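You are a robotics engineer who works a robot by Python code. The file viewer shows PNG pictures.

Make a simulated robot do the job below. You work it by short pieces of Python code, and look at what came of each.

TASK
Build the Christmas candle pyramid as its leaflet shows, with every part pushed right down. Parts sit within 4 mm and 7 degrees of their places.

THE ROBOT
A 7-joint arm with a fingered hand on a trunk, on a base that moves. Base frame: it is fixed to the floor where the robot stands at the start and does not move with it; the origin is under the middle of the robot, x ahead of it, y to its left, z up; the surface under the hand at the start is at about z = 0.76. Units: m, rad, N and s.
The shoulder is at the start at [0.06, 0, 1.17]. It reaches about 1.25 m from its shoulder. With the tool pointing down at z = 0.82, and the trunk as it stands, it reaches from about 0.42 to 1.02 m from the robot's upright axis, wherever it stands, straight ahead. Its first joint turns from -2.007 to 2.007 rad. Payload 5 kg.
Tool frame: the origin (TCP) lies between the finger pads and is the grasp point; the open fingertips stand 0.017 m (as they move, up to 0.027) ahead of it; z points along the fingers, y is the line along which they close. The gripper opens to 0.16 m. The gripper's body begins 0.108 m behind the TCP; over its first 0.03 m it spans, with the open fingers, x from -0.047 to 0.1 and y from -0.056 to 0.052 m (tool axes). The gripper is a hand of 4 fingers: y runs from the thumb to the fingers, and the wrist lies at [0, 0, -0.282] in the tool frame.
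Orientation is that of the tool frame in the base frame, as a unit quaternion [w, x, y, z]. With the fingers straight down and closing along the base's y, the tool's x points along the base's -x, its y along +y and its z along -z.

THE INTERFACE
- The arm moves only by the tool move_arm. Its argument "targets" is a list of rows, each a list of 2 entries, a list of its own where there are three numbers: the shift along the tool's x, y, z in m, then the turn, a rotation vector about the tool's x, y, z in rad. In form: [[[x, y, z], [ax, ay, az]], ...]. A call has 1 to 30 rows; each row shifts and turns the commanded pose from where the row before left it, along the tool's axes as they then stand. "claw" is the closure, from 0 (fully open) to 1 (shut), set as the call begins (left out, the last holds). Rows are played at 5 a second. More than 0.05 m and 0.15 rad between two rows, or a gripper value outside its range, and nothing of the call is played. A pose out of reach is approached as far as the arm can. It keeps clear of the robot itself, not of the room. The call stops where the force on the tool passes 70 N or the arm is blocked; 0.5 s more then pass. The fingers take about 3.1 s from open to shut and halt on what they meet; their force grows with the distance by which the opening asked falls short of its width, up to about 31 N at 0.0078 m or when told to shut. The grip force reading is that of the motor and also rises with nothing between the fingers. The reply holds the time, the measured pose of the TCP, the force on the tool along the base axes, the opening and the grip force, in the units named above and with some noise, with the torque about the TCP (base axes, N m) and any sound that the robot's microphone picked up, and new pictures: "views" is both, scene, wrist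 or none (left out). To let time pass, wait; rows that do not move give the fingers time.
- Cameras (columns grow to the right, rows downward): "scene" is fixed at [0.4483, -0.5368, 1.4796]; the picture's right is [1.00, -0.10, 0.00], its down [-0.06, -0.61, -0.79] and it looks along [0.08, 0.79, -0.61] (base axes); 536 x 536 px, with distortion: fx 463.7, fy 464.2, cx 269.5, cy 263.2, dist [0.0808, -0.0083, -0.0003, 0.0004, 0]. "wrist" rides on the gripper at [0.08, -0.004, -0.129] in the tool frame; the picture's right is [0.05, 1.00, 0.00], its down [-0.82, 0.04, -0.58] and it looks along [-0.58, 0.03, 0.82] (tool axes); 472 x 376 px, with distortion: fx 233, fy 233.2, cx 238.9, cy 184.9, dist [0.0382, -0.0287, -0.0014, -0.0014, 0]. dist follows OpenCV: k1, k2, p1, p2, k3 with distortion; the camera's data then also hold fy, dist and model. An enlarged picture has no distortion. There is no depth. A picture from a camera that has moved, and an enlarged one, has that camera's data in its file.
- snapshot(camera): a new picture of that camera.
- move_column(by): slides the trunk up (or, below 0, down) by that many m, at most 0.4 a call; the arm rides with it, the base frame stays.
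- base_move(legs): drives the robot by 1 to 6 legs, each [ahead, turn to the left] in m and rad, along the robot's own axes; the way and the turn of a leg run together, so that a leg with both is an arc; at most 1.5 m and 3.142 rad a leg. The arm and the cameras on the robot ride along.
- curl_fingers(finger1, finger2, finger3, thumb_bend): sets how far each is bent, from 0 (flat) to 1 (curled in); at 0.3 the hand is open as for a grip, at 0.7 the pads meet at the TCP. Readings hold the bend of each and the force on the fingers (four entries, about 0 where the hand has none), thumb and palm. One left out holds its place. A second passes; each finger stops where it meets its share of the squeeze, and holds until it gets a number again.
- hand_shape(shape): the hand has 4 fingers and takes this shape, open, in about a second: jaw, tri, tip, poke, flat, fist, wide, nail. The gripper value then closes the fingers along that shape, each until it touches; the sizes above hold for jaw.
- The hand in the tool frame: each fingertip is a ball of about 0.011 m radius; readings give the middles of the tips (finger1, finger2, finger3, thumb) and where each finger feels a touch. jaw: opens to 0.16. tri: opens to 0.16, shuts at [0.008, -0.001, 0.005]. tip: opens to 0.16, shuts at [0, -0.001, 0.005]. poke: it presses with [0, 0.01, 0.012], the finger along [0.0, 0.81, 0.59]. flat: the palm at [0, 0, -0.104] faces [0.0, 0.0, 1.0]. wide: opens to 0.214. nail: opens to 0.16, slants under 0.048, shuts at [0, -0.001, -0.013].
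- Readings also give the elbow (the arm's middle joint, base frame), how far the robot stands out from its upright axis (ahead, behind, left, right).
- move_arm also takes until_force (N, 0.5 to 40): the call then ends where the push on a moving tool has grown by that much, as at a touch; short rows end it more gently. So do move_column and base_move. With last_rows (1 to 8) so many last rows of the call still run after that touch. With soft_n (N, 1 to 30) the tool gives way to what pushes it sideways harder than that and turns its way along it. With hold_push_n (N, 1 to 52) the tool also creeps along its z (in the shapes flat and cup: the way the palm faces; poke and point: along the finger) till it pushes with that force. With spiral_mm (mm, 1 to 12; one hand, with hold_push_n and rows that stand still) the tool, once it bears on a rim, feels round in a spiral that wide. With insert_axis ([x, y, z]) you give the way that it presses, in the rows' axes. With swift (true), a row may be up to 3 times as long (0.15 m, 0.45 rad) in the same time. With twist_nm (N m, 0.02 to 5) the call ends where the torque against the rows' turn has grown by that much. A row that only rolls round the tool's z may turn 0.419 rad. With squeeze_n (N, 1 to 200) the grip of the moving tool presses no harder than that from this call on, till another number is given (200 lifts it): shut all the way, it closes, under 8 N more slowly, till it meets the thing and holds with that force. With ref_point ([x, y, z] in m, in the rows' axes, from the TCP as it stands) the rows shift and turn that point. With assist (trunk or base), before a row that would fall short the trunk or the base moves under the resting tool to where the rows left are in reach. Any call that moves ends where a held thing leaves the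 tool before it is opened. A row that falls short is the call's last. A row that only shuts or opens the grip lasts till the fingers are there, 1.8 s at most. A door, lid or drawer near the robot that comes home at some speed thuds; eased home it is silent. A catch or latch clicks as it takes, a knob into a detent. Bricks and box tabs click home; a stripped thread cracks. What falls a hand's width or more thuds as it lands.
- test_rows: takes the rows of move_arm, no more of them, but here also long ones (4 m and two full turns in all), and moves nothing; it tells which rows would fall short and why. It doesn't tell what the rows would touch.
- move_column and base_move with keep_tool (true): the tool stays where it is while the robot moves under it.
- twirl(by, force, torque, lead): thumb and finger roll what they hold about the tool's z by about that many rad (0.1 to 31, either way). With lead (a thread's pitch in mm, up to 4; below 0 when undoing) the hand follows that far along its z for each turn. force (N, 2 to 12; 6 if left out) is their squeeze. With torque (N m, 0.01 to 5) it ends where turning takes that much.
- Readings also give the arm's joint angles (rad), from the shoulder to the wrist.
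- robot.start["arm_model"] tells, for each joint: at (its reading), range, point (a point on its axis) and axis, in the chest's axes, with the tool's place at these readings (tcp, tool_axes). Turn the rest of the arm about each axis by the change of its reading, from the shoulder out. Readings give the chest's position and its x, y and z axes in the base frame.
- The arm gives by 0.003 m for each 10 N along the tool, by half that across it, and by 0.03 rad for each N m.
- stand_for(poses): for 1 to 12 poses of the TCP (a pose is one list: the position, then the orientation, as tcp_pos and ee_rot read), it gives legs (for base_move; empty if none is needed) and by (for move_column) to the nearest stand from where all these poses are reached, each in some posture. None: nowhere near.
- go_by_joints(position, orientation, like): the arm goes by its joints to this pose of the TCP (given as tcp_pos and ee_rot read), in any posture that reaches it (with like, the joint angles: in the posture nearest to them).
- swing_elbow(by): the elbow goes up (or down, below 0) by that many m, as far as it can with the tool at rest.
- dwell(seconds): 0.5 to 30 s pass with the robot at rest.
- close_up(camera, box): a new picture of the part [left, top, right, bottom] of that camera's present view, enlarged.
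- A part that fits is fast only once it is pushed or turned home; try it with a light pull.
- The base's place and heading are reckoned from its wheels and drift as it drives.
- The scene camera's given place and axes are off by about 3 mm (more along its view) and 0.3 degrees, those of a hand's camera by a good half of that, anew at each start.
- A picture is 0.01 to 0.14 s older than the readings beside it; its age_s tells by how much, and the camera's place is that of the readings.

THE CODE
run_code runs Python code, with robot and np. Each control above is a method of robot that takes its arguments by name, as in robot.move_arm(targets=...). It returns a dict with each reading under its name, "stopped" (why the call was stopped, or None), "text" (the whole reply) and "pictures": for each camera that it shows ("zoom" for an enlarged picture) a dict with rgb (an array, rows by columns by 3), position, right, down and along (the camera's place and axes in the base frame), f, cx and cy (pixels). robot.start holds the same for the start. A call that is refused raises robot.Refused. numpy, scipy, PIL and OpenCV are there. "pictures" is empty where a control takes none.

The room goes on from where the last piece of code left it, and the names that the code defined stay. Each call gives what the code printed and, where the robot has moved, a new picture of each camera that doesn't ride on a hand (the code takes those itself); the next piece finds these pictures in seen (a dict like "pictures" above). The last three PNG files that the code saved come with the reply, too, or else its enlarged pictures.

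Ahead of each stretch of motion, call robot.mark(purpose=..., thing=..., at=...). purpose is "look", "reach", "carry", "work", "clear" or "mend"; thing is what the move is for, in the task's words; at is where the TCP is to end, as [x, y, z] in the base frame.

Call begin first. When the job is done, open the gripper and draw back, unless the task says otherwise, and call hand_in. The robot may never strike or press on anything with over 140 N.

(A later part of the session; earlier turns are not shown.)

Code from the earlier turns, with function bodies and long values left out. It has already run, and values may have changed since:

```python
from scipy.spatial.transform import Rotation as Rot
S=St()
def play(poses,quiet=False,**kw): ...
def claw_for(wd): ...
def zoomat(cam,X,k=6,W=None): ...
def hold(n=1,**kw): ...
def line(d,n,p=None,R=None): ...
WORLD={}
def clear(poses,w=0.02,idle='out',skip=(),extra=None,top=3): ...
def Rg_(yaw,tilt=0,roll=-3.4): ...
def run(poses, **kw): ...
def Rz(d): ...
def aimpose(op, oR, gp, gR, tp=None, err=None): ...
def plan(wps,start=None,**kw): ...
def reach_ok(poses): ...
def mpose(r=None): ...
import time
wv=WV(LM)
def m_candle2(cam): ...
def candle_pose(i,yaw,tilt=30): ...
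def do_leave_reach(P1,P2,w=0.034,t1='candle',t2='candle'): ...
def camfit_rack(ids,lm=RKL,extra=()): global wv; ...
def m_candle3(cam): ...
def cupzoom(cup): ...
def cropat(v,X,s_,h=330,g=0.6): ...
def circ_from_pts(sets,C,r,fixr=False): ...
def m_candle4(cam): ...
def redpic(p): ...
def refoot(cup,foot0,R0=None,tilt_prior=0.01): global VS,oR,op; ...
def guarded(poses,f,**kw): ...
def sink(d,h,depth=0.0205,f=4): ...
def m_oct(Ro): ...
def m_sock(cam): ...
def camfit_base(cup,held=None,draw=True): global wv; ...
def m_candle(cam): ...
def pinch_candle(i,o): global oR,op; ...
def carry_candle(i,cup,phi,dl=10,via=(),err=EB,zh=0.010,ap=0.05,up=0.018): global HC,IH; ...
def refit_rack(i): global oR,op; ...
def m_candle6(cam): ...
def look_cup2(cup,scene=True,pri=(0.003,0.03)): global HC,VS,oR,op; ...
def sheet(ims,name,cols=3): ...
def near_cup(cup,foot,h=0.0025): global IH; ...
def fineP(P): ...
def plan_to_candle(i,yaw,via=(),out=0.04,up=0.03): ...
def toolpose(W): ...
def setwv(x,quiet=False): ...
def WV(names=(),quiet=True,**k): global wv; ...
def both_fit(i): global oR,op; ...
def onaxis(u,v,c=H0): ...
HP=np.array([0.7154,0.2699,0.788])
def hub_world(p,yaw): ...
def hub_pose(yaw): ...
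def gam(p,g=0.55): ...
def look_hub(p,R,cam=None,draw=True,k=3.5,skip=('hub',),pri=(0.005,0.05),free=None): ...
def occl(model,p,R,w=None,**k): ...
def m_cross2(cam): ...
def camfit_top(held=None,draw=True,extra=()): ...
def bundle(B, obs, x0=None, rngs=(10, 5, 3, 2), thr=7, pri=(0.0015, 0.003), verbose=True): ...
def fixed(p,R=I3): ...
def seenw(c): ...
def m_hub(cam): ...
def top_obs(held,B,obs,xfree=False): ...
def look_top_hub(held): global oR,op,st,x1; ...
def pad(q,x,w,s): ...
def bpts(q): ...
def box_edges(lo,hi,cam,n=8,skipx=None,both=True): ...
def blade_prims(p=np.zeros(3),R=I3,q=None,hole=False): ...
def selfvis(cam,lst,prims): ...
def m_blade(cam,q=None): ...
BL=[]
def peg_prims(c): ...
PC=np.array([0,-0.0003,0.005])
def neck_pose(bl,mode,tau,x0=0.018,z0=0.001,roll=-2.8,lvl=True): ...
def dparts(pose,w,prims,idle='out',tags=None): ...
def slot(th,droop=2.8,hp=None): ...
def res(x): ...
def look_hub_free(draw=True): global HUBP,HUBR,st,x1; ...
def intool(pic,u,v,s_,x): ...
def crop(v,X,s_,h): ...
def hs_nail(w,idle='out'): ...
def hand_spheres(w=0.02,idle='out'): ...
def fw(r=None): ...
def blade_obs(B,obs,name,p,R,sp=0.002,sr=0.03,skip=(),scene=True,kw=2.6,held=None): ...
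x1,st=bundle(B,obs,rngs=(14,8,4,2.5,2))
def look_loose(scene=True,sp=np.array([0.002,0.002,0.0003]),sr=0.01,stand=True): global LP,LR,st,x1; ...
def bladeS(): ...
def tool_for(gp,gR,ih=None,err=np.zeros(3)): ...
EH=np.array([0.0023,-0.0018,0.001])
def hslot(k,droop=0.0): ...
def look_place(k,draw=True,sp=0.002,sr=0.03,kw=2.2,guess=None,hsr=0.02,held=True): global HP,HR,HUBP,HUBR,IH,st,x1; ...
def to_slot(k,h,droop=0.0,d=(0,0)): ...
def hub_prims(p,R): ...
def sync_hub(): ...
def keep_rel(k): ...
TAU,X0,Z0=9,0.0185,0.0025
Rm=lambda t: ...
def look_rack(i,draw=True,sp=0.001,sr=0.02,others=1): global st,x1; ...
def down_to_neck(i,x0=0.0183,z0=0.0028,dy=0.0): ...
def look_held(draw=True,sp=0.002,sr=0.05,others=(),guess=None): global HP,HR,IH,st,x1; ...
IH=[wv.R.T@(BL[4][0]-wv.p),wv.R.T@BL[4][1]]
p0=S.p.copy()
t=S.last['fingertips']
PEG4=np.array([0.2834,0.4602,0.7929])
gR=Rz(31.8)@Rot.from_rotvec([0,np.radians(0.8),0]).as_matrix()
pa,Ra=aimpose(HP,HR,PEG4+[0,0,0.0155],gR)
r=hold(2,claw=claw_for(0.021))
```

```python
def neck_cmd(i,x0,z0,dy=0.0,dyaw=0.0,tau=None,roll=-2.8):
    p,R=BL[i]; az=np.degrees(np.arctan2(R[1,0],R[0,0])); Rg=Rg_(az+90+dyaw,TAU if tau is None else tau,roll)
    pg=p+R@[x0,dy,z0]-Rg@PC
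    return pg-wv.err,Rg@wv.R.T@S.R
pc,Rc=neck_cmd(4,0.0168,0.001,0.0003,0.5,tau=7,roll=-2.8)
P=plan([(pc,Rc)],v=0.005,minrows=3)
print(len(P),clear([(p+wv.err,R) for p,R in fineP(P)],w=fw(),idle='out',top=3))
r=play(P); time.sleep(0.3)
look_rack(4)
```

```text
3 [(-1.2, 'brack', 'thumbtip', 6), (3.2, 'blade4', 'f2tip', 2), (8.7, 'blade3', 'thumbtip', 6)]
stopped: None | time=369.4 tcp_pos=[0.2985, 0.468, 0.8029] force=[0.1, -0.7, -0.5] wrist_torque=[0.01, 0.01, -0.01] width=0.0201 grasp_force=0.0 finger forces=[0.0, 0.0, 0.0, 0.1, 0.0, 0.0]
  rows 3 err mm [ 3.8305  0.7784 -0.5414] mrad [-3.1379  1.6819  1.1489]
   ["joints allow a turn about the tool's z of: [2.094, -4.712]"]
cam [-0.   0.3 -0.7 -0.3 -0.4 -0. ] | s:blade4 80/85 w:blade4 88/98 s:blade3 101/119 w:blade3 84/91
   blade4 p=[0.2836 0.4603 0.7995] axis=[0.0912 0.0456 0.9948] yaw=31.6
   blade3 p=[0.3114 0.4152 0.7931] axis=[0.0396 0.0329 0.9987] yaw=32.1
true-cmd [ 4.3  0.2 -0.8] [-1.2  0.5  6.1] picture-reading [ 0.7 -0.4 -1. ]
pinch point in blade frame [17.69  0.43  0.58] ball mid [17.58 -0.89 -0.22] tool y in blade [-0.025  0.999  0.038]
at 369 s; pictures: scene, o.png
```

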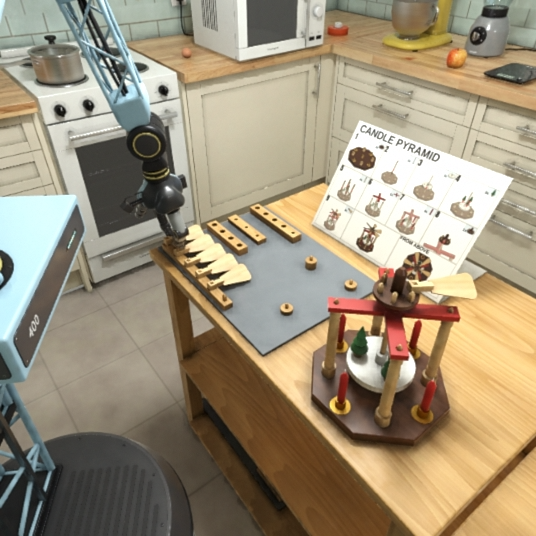

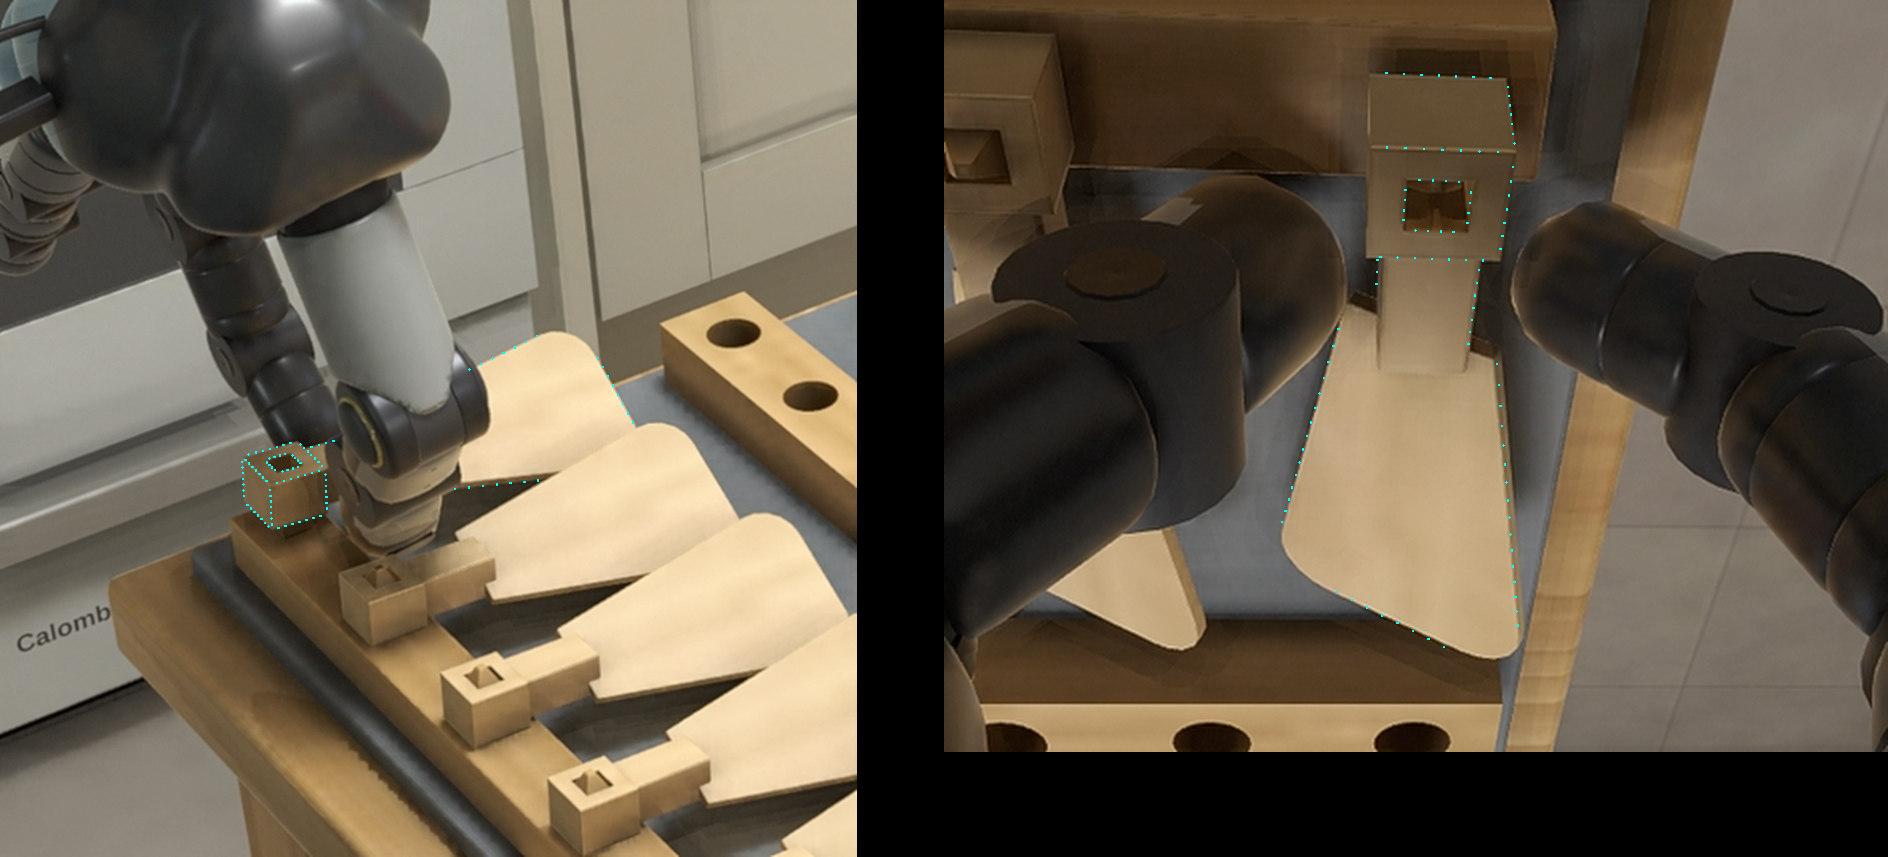

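```python
r=hold(4,claw=1.0,squeeze_n=10); print(r['fingertips'],r['bend'])
WORLD.pop('blade4'); look_held(others=(3,),guess=BL[4])
t=S.last['fingertips']; print('balls in blade',[np.round(1000*IH[1].T@(np.array(t[k])-IH[0]),1) for k in(1,3)])
```

```text
stopped: None | time=371.3 tcp_pos=[0.2983, 0.4681, 0.8029] force=[0.2, -0.2, 0.2] wrist_torque=[-0.01, 0.01, 0.02] width=0.0082 grasp_force=4.7 finger forces=[0.0, 4.3, 0.1, 0.1, 4.5, 0.1]
  rows 4 err mm [ 3.63    0.8775 -0.5414] mrad [-2.5798 -0.2351  1.0683]
   ['mean force: [-0.25, -0.04, 0.08]', 'touch: [-, [0.0001, 0.0046, 0.0055], -, [-0.0008, -0.0072, 0.005]]', "joints allow a turn about the tool's z of: [2.094, -4.712]"]
[[0.0299, 0.1063, -0.0014], [0.0002, 0.0132, 0.0061], [-0.0302, 0.1031, 0.0021], [0.0, -0.0178, 0.0038]] [0.17, 0.69, 0.2, 0.67]
cam [ 0.1  0.2 -0.9  0.4 -1.   1. ] | s:heldb 73/83 w:heldb 71/83 w:blade3 85/96
   heldb p=[0.284  0.4602 0.8001] axis=[0.1122 0.0292 0.9933] yaw=32.1
   blade3 p=[0.3113 0.4152 0.7932] axis=[0.0385 0.0298 0.9988] yaw=32.1
true-cmd [ 4.   0.4 -0.7] [-1.3 -0.8  7.3] picture-reading [ 0.7 -0.4 -0.9]
ypr [32.1  6.4  2. ] pinch in blade [17.3  0.8  0.2] IH [16.9 -0.9  1.3] [-179.   -13.1  179.1]
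touch [None, array([17.2,  5.8, -0.2]), None, array([18.2, -6. ,  0.3])]
balls in blade [array([17.1, 14.4, -0.7]), array([ 17.3, -16.7,   1.2])]
at 371 s; pictures: scene, o.png
```

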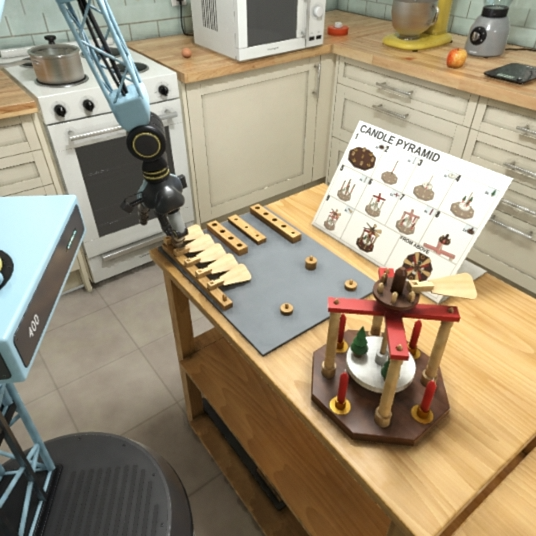

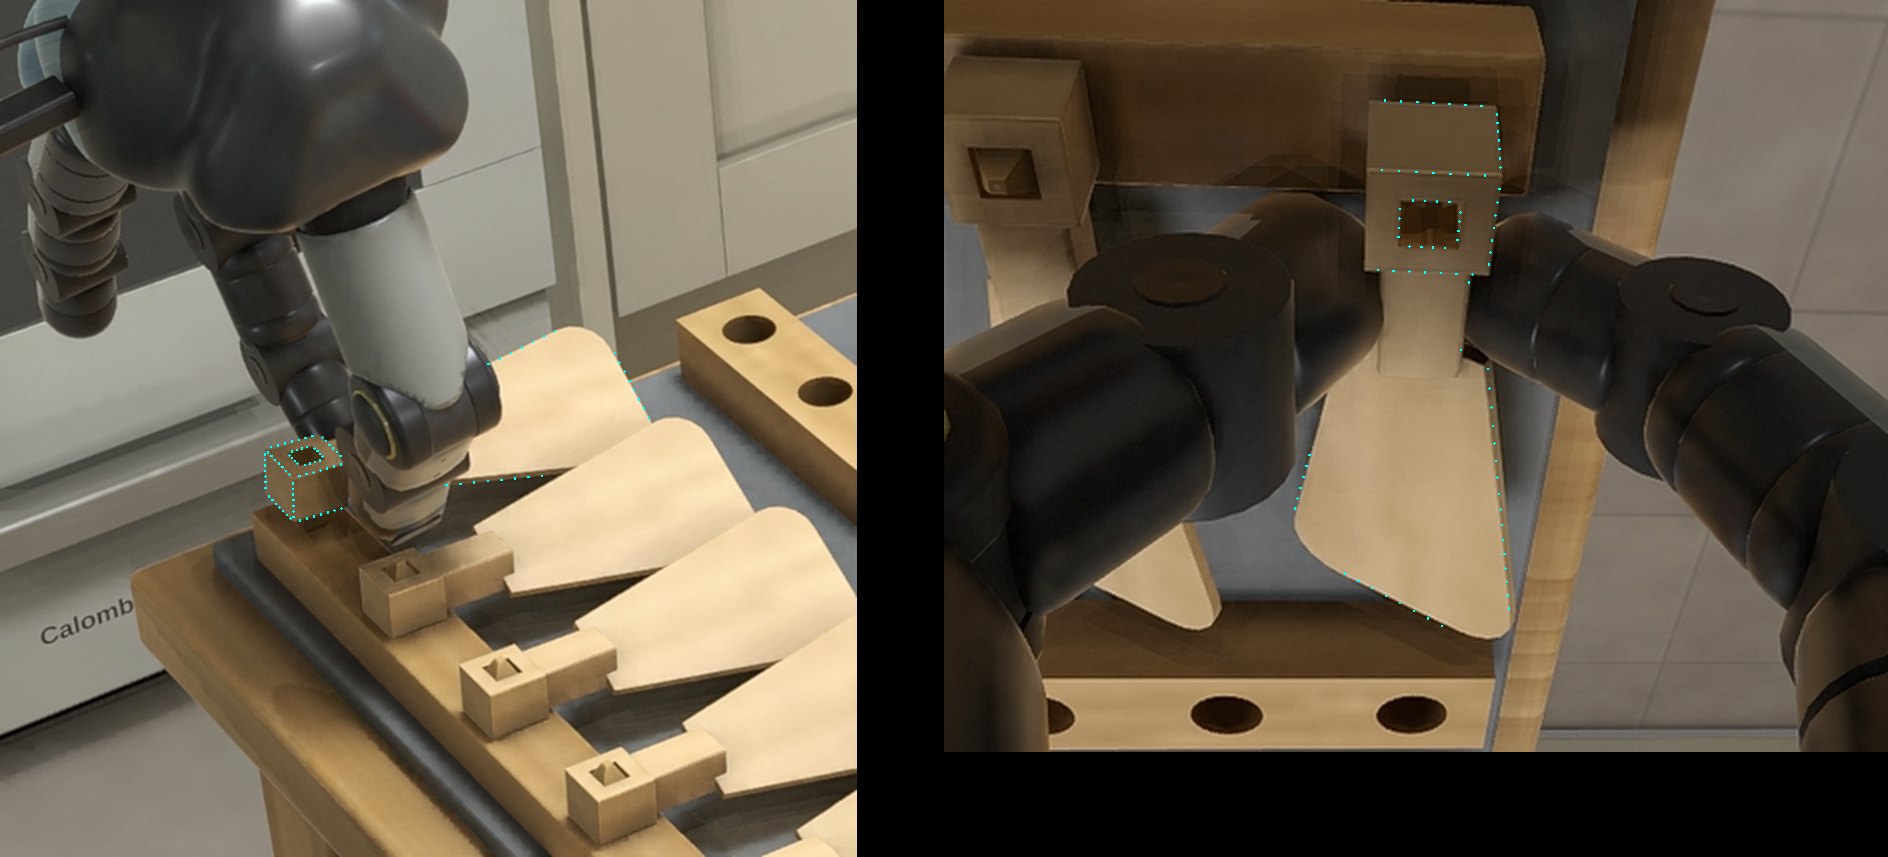

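```python
prev=None
for r_ in S.log:
    if r_.get('grasp_force',0)>1.5:
        key=(round(r_['width'],3),round(r_['grasp_force']))
        if prev is None or abs(key[0]-prev[0])>0.0025 or abs(key[1]-prev[1])>1: print(r_['time'],r_['shape'],r_['width'],r_['grasp_force'],r_['finger forces'],r_['bend'])
        prev=key
print(S.last['text'])
```

```text
7.2 tip 0.0081 19.8 [0.1, 16.6, 0.0, 0.1, 16.4, 0.1] [0.15, 0.7, 0.15, 0.67]
24.2 tip 0.018 25.0 [0.1, 19.9, 0.0, 0.0, 21.0, 0.0] [0.16, 0.68, 0.16, 0.65]
42.8 tip 0.0063 20.0 [0.0, 0.1, 0.1, 0.0, 0.1, 0.1] [0.05, 0.72, 0.05, 0.68]
50.4 tip 0.0167 5.2 [0.0, 4.0, 0.1, 0.1, 3.9, 0.0] [0.11, 0.67, 0.11, 0.65]
93.2 tip 0.0295 3.1 [0.0, 2.2, 0.9, 0.0, 2.5, 0.1] [0.1, 0.63, 0.08, 0.63]
118.7 tip 0.0279 5.5 [0.0, 4.6, 0.1, 0.0, 4.7, 0.0] [0.23, 0.64, 0.23, 0.63]
148.6 tip 0.0143 14.0 [0.1, 4.2, 0.0, 0.0, 4.2, 0.0] [0.02, 0.67, 0.02, 0.66]
161.8 tip 0.0018 11.5 [0.1, 1.8, 0.0, 0.1, 1.7, 0.0] [0.02, 0.69, 0.02, 0.69]
163.3 tip 0.0047 11.9 [0.1, 21.6, 0.0, 0.0, 16.7, 0.0] [0.27, 0.7, 0.26, 0.69]
170.3 tip 0.0135 14.1 [0.0, 12.8, 0.0, 0.0, 12.4, 0.0] [0.09, 0.68, 0.07, 0.66]
220.1 tip 0.0421 15.0 [0.1, 12.3, 0.0, 0.1, 12.5, 0.0] [0.15, 0.6, 0.15, 0.59]
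240.7 tip 0.0106 10.3 [0.0, 8.9, 0.0, 0.0, 8.9, 0.0] [0.13, 0.68, 0.12, 0.67]
272.5 tip 0.0089 8.5 [0.0, 5.2, 0.0, 0.0, 5.0, 0.0] [0.06, 0.68, 0.04, 0.68]
276.3 tip 0.0097 9.7 [0.0, 8.5, 0.1, 0.1, 8.6, 0.0] [0.14, 0.68, 0.13, 0.67]
292.7 tip 0.0261 4.3 [0.0, 0.1, 0.0, 0.0, 0.0, 0.0] [0.02, 0.65, 0.02, 0.63]
294.2 tip 0.009 9.6 [0.1, 9.2, 0.1, 0.0, 9.1, 0.0] [0.13, 0.68, 0.14, 0.67]
318.6 fingers 0.1313 5.3 [0.1, 5.0, 0.0, 0.0, 5.0, 0.1] [0.02, 0.66, 0.01, 0.66]
323.0 fingers 0.1273 8.9 [0.1, 9.7, 0.0, 0.1, 9.7, 0.1] [0.02, 0.64, 0.01, 0.68]
339.8 nail 0.0223 5.1 [0.0, 4.1, 1.0, 0.1, 3.8, 0.0] [0.17, 0.71, 0.16, 0.54]
363.4 tip 0.0082 6.7 [0.1, 1.9, 0.0, 0.0, 2.1, 0.0] [0.02, 0.68, 0.04, 0.67]
365.3 tip 0.0098 4.7 [0.0, 4.3, 0.1, 0.1, 4.0, 0.0] [0.22, 0.69, 0.22, 0.67]
time: 371.3
tcp_pos: [0.2983, 0.4681, 0.8029]
ee_rot: [0.05, -0.275, 0.959, 0.039]
force: [0.2, -0.2, 0.2]
mean force: [-0.25, -0.04, 0.08]
wrist_torque: [-0.01, 0.01, 0.02]
width: 0.0082
grasp_force: 4.7
shape: tip
bend: [0.17, 0.69, 0.2, 0.67]
finger forces: [0.0, 4.3, 0.1, 0.1, 4.5, 0.1]
fingertips: [[0.0299, 0.1063, -0.0014], [0.0002, 0.0132, 0.0061], [-0.0302, 0.1031, 0.0021], [0.0, -0.0178, 0.0038]]
touch: [-, [0.0001, 0.0046, 0.0055], -, [-0.0008, -0.0072, 0.005]]
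joint angles: [-1.34, 0.71, -0.253, 2.239, -2.098, -0.161, 1.133]
elbow: [0.1537, 0.3427, 1.5193]
joints allow a turn about the tool's z of: [2.094, -4.712]
trunk travel left (down, up): [-0.522, 0.468]
robot x, y, heading: [0.001, -0.0032, -0.008]
stands out: [0.346, 0.31, 0.59, 0.35]
chest position: [0.0006, 0.0008, 1.1679]
chest axes: [[1.0, -0.0055, 0.0], [0.0055, 1.0, -0.0003], [0.0, 0.0003, 1.0]]
at 371 s; pictures: none, as the robot has not moved
```

```python
robot.mark(purpose='carry',thing='blade',at=[0.72,0.04,1.0])
S.e=mpose()[0]-S.p; p0=S.p.copy()
r=guarded([(p0+[0,0,z],S.R) for z in (0.001,0.003,0.007,0.012,0.017,0.021)],3.5,claw=1.0,squeeze_n=11); time.sleep(0.4)
look_held(others=(3,))
```

```text
stopped: None | time=372.9 tcp_pos=[0.2987, 0.4679, 0.8246] force=[0.0, 0.7, -0.3] wrist_torque=[0.0, 0.0, 0.06] width=0.0085 grasp_force=5.1 finger forces=[0.0, 4.6, 0.0, 0.1, 4.6, 0.0]
  rows 6 err mm [4.0309 0.6793 0.1586] mrad [-3.1379  1.6819  1.1489]
   ['touch: [-, [0.0001, 0.0054, 0.0056], -, [-0.0008, -0.0082, 0.0048]]', "joints allow a turn about the tool's z of: [2.094, -4.712]"]
cam [-0.   0.5 -0.2  0.6 -1.7  1.4] | s:heldb 89/96 w:heldb 82/94 w:blade3 83/89
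   heldb p=[0.2843 0.4601 0.8209] axis=[0.1041 0.0307 0.9941] yaw=32.5
   blade3 p=[0.3114 0.4152 0.7932] axis=[0.0362 0.0318 0.9988] yaw=31.6
true-cmd [ 4.1  0.3 -0.6] [-3.  -1.4  6.7] picture-reading [-0.  -0.8 -1.3]
ypr [32.5  6.   1.7] pinch in blade [17.2  0.8  0.3] IH [16.8 -0.9  1.5] [-179.5  -12.8  179. ]
touch [None, array([17.2,  6.5, -0.2]), None, array([18. , -7.1,  0.5])]
at 373 s; pictures: scene, o.png
```

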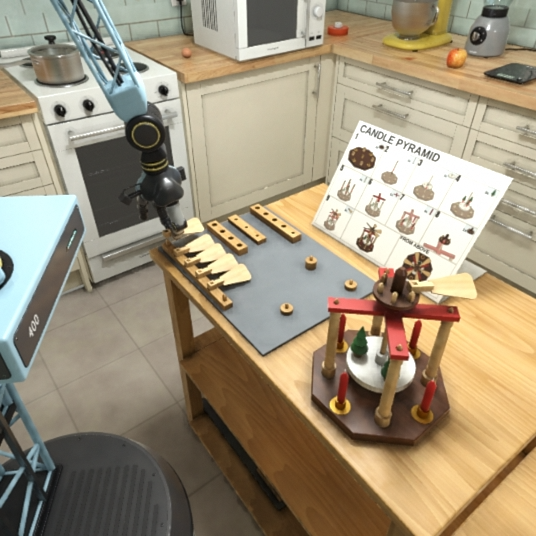

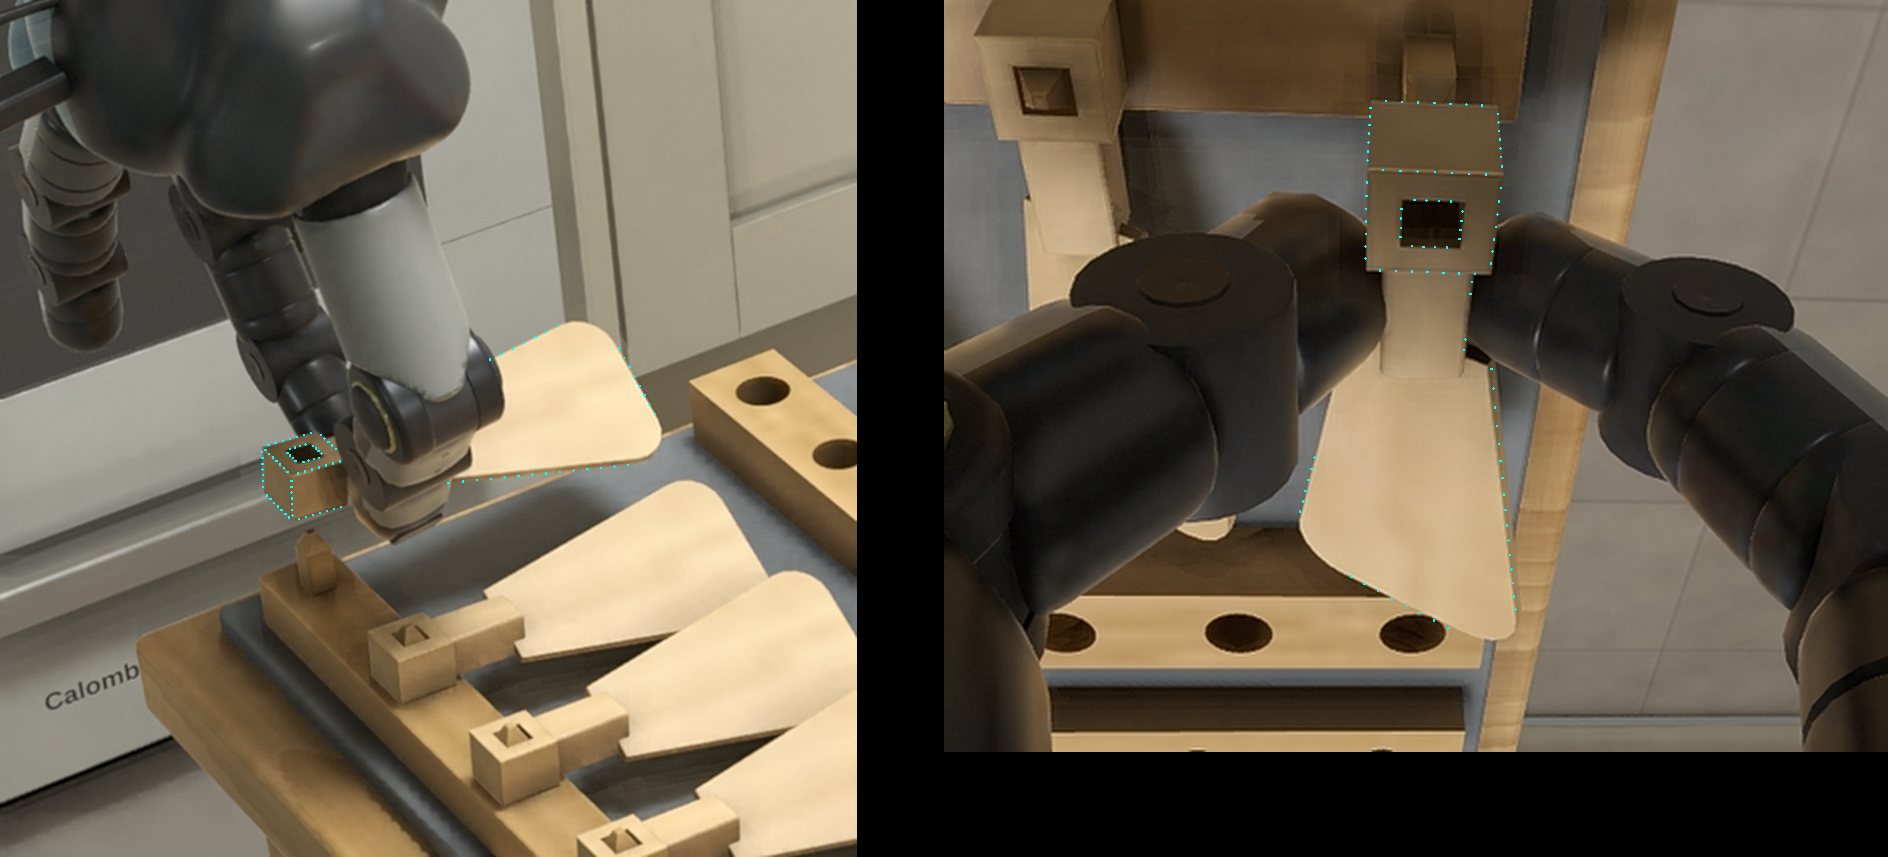

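```python
def yaw_of(R): return np.degrees(np.arctan2(R[1,1],R[0,1]))
def turn_path(R0,R1,dyaw):
    # orientation at t: turns by dyaw (deg) about the vertical, the rest blended in
    D=Rot.from_matrix((Rz(dyaw)@R0).T@R1).as_rotvec()
    return lambda t: Rz(dyaw*t)@R0@Rot.from_rotvec(D*t).as_matrix()
def carry_plan(k,yaw_goal,h=0.034,mid=None,v=0.04):
    gp,gR=hslot(k,0.5); pT,RT=tool_for(gp,gR,err=EH)
    y0=yaw_of(S.R)%360; dy=(yaw_of(RT)-y0+180)%360-180; dy+=360*round((yaw_goal-y0-dy)/360)
    Rm=turn_path(S.R,RT,dy); print('yaw',round(y0),'->',round(y0+dy))
    mid=mid or [(np.array([0.44,0.34,1.03]),0.35),(np.array([0.60,0.15,1.10]),0.8)]
    wps=[(S.p+[0.01,0,0.05],Rm(0.02))]+[(p,Rm(t)) for p,t in mid]+[(pT+[0,0,h+0.04],RT),(pT+[0,0,h],RT)]
    P=plan(wps,blend=0.05,v=v,w=0.14)
    print(len(P),'path',clear(fineP(P),w=fw(),idle='both',extra=bladeS(),top=3))
    print('seat',clear([(pT+EH+[0,0,z],RT) for z in (0,0.01,0.02)],w=fw(),idle='both',top=4))
    for w_ in (0.018,0.024): print('open',w_,clear([(pT+EH+[0,0,z],RT) for z in (0,0.01,0.02)],w=w_,idle='both',top=3))
    print(reach_ok(P))
    return P,pT,RT
EH=np.array([0.002,-0.0012,0.0])
P,pT,RT=carry_plan(1,154)
```

```text
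yaw 122 -> 152
21 path [(7.9, 'hub', 'held', 60), (20.8, 'pb0', 'thumbtip', 60), (23.1, 'blade3', 'held', 0)]
seat [(0.3, 'hub', 'thumbtip', 0), (6.2, 'pb0', 'thumbtip', 0), (24.9, 'cross', 'f2tip', 0), (29.3, 'spindle', 'thumbtip', 0)]
open 0.018 [(1.6, 'hub', 'thumbtip', 0), (5.4, 'pb0', 'thumbtip', 0), (25.0, 'cross', 'f2tip', 0)]
open 0.024 [(2.7, 'hub', 'thumbtip', 0), (3.8, 'pb0', 'thumbtip', 0), (25.2, 'cross', 'f2tip', 0)]
every row is in reach
at 373 s; pictures: scene
```

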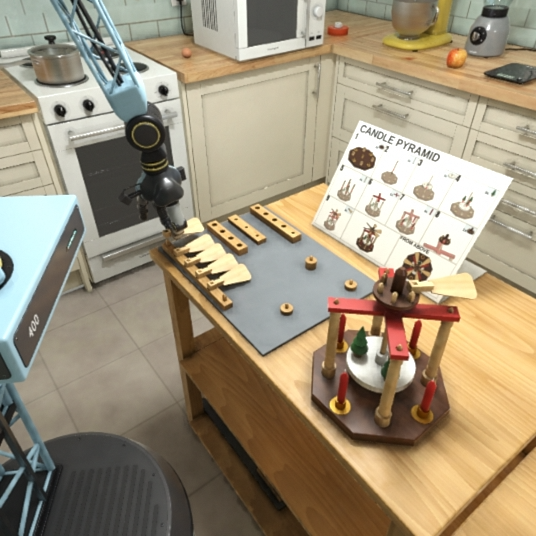

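```python
robot.mark(purpose='carry',thing='blade',at=(pT+EH).round(4).tolist())
r=run(P); time.sleep(0.4); print(r['joint angles'])
look_place(1)
```

```text
stopped: None | time=377.6 tcp_pos=[0.7215, 0.034, 1.0385] force=[0.4, 0.3, 0.5] wrist_torque=[-0.01, -0.03, -0.02] width=0.0084 grasp_force=5.5 finger forces=[0.0, 5.0, 0.0, 0.0, 5.2, 0.0]
  rows 21 err mm [ 3.3145 -1.3698 -0.0894] mrad [-1.8073  6.1459 -2.3306]
   ['touch: [-, [0.0002, 0.0045, 0.0057], -, [0.0002, -0.0067, 0.0051]]', "joints allow a turn about the tool's z of: [3.316, -3.142]"]
[-0.504, 0.592, -0.709, 1.808, -2.423, -0.965, -0.072]
cam [ 1.5 -0.6 -0.7 -2.1 -1.3 -0.8] | w:cross 8/15 w:cross 23/34 w:cross 28/42 w:disc 11/11 s:hub 96/113 w:hub 77/92 s:heldb 57/59 w:heldb 93/97
   disc p=[0.7008 0.0007 0.8282] axis=[0. 0. 1.] yaw=0.0
   hub p=[ 0.7012 -0.0003  0.9937] axis=[ 0.03   -0.0021  0.9995] yaw=1.8
   heldb p=[0.7142 0.0219 1.0344] axis=[0.0176 0.0374 0.9991] yaw=62.4
true-cmd [ 2.5 -2.8 -1.2] [-3.1  4.1  2.9] picture-reading [ 1.3 -1.1 -1. ]
blade in slot frame mm [-1.82  0.16 34.03] rot deg xyz [-1.69  1.67  0.54] IH [17.  -0.5  0.2] [-179.9  -13.6  177.3]
at 378 s; pictures: scene, o.png
```

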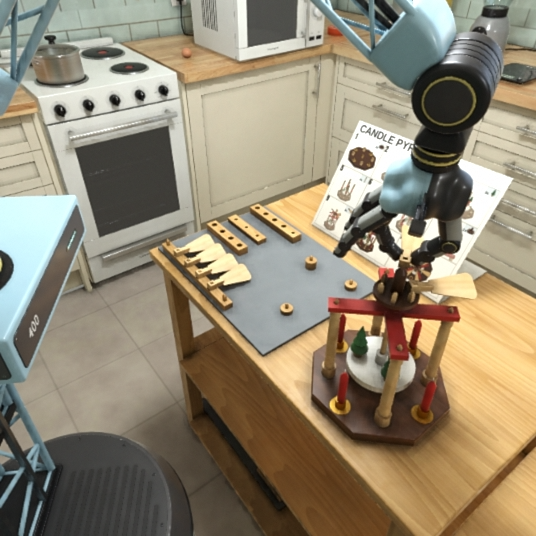

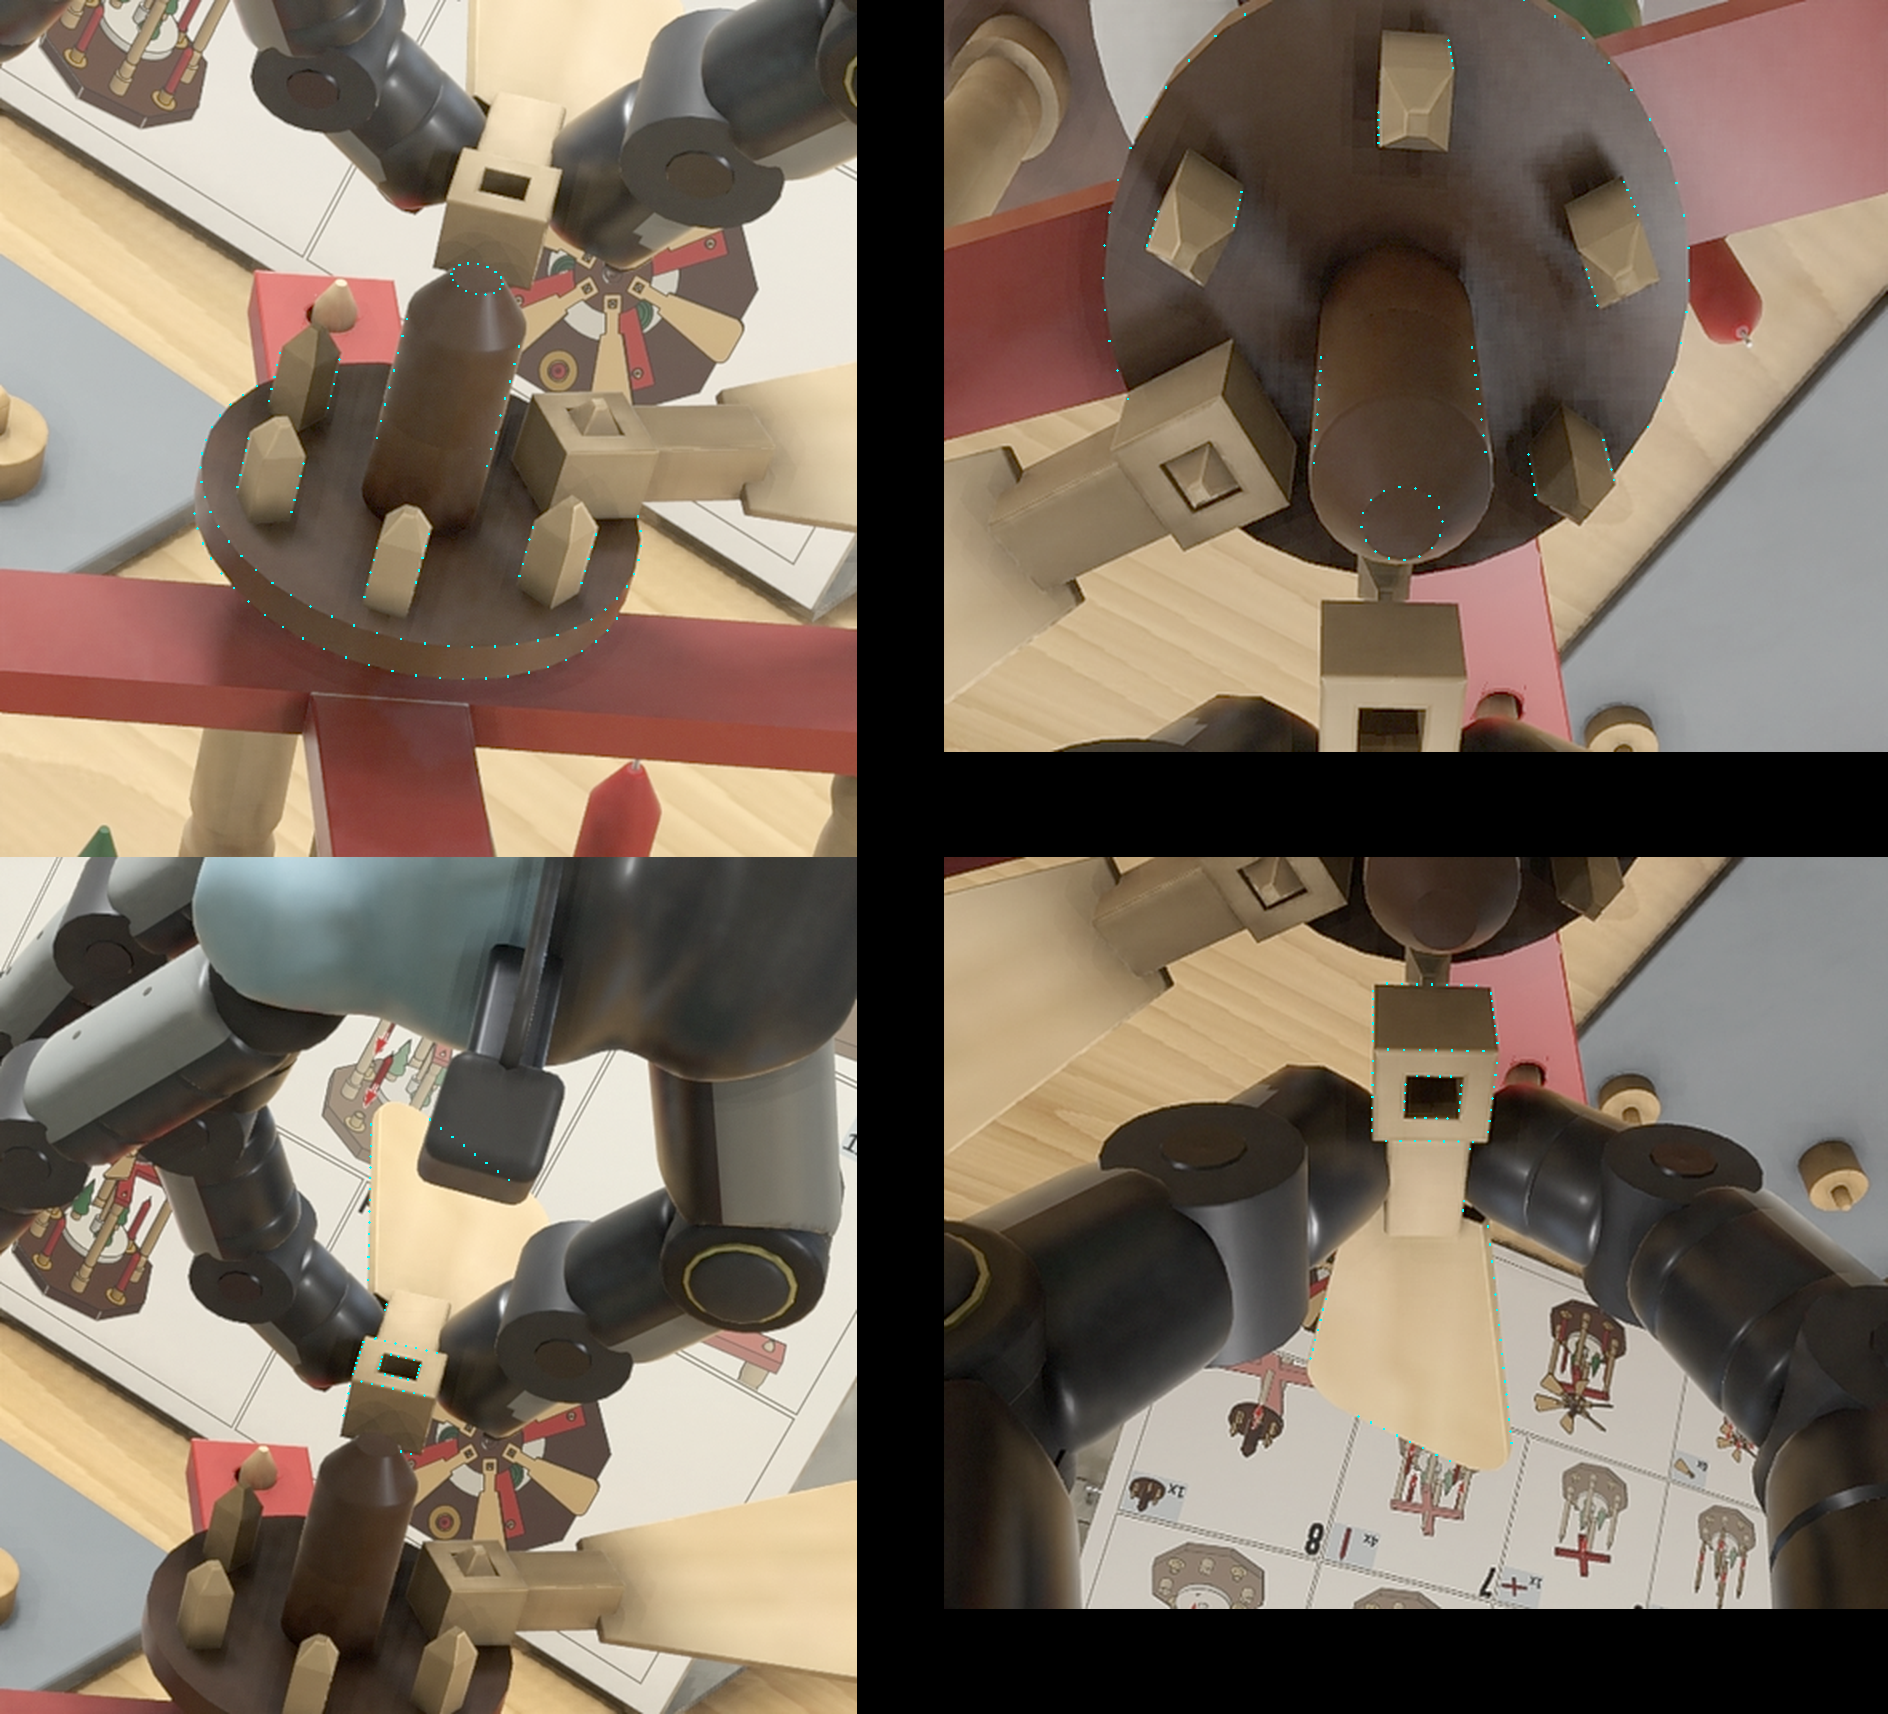

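```python
sync_hub()
pa,Ra=to_slot(1,0.018,0.3)
r=play(plan([(pa,Ra)],v=0.008,minrows=3)); time.sleep(0.4)
look_place(1)
```

```text
stopped: None | time=378.8 tcp_pos=[0.7214, 0.0358, 1.0234] force=[-0.6, 0.2, -0.3] wrist_torque=[0.0, -0.05, -0.03] width=0.0085 grasp_force=5.0 finger forces=[0.1, 5.1, 0.0, 0.0, 5.2, 0.0]
  rows 4 err mm [ 2.4788 -0.9266  0.4569] mrad [-4.7989  6.3864  1.0984]
   ['touch: [-, [0.0, 0.0055, 0.006], -, [0.0004, -0.0067, 0.0051]]', "joints allow a turn about the tool's z of: [3.316, -3.142]"]
cam [-0.4 -0.5 -0.8 -1.6 -2.7  0.2] | w:cross 4/5 w:cross 25/30 w:cross 31/33 w:disc 6/9 s:hub 111/124 w:hub 62/81 s:heldb 37/41 w:heldb 76/77
   disc p=[0.7006 0.0008 0.8282] axis=[0. 0. 1.] yaw=0.0
   hub p=[ 0.7011 -0.0004  0.9937] axis=[0.0342 0.0048 0.9994] yaw=1.8
   heldb p=[0.7143 0.0232 1.0196] axis=[0.0195 0.0201 0.9996] yaw=61.9
true-cmd [ 2.3 -2.2 -0.9] [-5.8  6.   5.2] picture-reading [ 0.2 -0.3 -1.4]
blade in slot frame mm [-0.59  0.24 19.5 ] rot deg xyz [-1.16  0.37  0.04] IH [17.5 -0.6 -0.8] [-179.8  -14.   176.1]
at 379 s; pictures: scene, o.png
```

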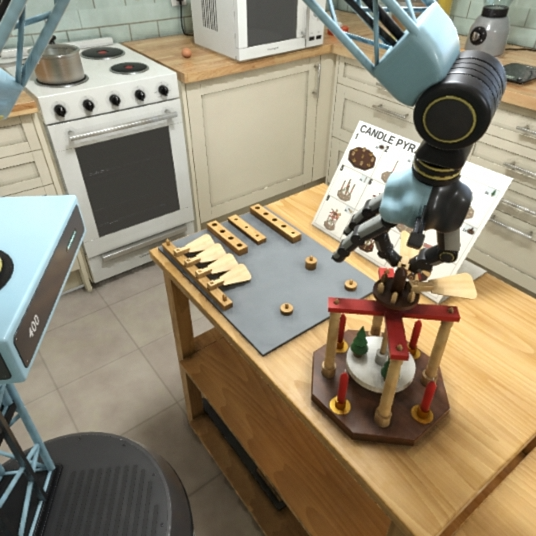

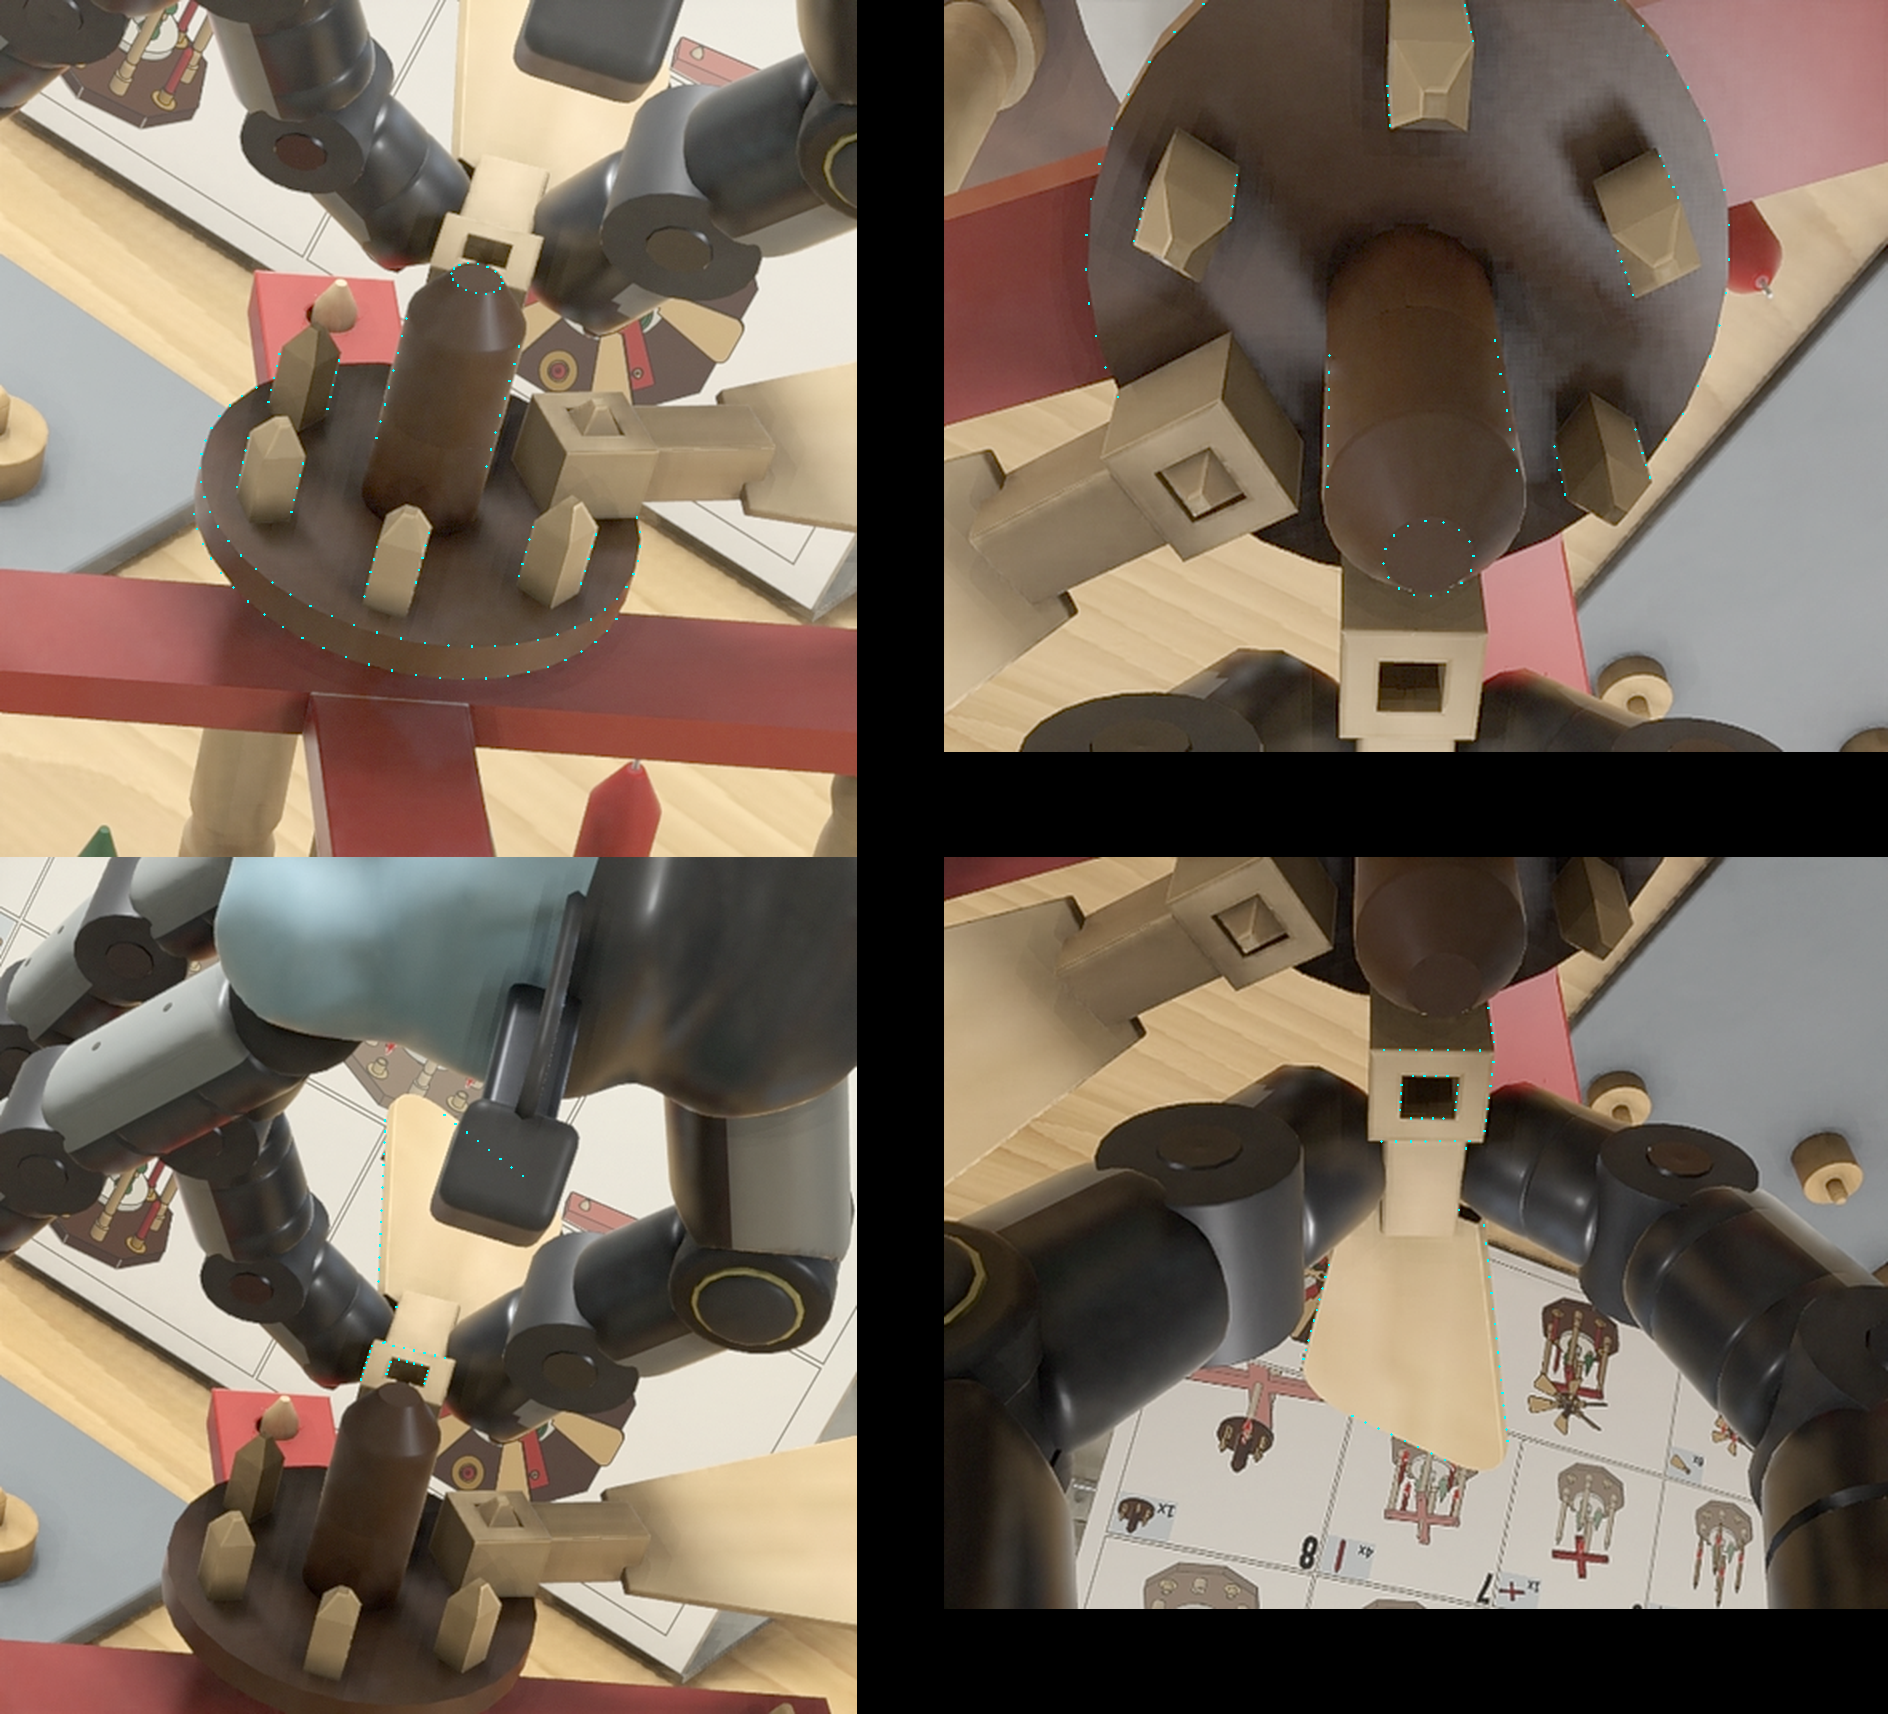

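```python
IH0=[np.array([0.0168,-0.0009,0.0015]),Rot.from_euler('ZYX',[-179.5,-12.8,179.0],degrees=True).as_matrix()]
IH=[IH0[0].copy(),IH0[1].copy()]
look_place(1,sp=0.0003,sr=0.006,draw=False,held=False)
print(np.round(1000*wv.R.T@(HP-wv.p),1),np.round(Rot.from_matrix(wv.R.T@HR).as_euler('ZYX',degrees=True),1))
gp,gR=hslot(1); p_,R_=wv.p+wv.R@IH0[0],wv.R@IH0[1]; print('by rack IH',np.round(1000*gR.T@(p_-gp),2),np.round(np.degrees(Rot.from_matrix(gR.T@R_).as_rotvec()),2))
sheet([bundle.draw(j,2) for j in (-2,-1)],'o.png',2)
```

```text
cam [-0.5 -0.3 -0.7 -2.3 -2.5 -0.5] | w:cross 4/5 w:cross 25/29 w:cross 30/34 w:disc 6/9 s:hub 108/123 w:hub 63/82 s:heldb 40/48 w:heldb 75/86
   disc p=[0.7006 0.0008 0.8282] axis=[0. 0. 1.] yaw=0.0
   hub p=[ 0.7012 -0.0003  0.9936] axis=[0.0352 0.0047 0.9994] yaw=1.7
   heldb p=[0.7149 0.0252 1.0175] axis=[ 0.0525 -0.0167  0.9985] yaw=62.0
true-cmd [ 2.4 -2.2 -0.9] [-6.3  6.7  4.6] picture-reading [ 0.2 -0.3 -1.4]
blade in slot frame mm [ 1.42  0.67 17.45] rot deg xyz [ 1.45 -0.61  0.22] IH [16.8 -0.9  1.5] [-179.5  -12.8  179. ]
[16.1 -0.3  1.7] [180.  -13.  178.8]
by rack IH [ 0.69  0.05 17.46] [ 1.8  -0.76 -0.27]
Traceback (most recent call last):
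  File "code226", line 7, in <module>
    sheet([bundle.draw(j,2) for j in (-2,-1)],'o.png',2)
           ~~~~~~~~~~~^^^^^
KeyError: -2
at 379 s; pictures: 1773_zoom.png, 1774_zoom.png, 1775_zoom.png
```

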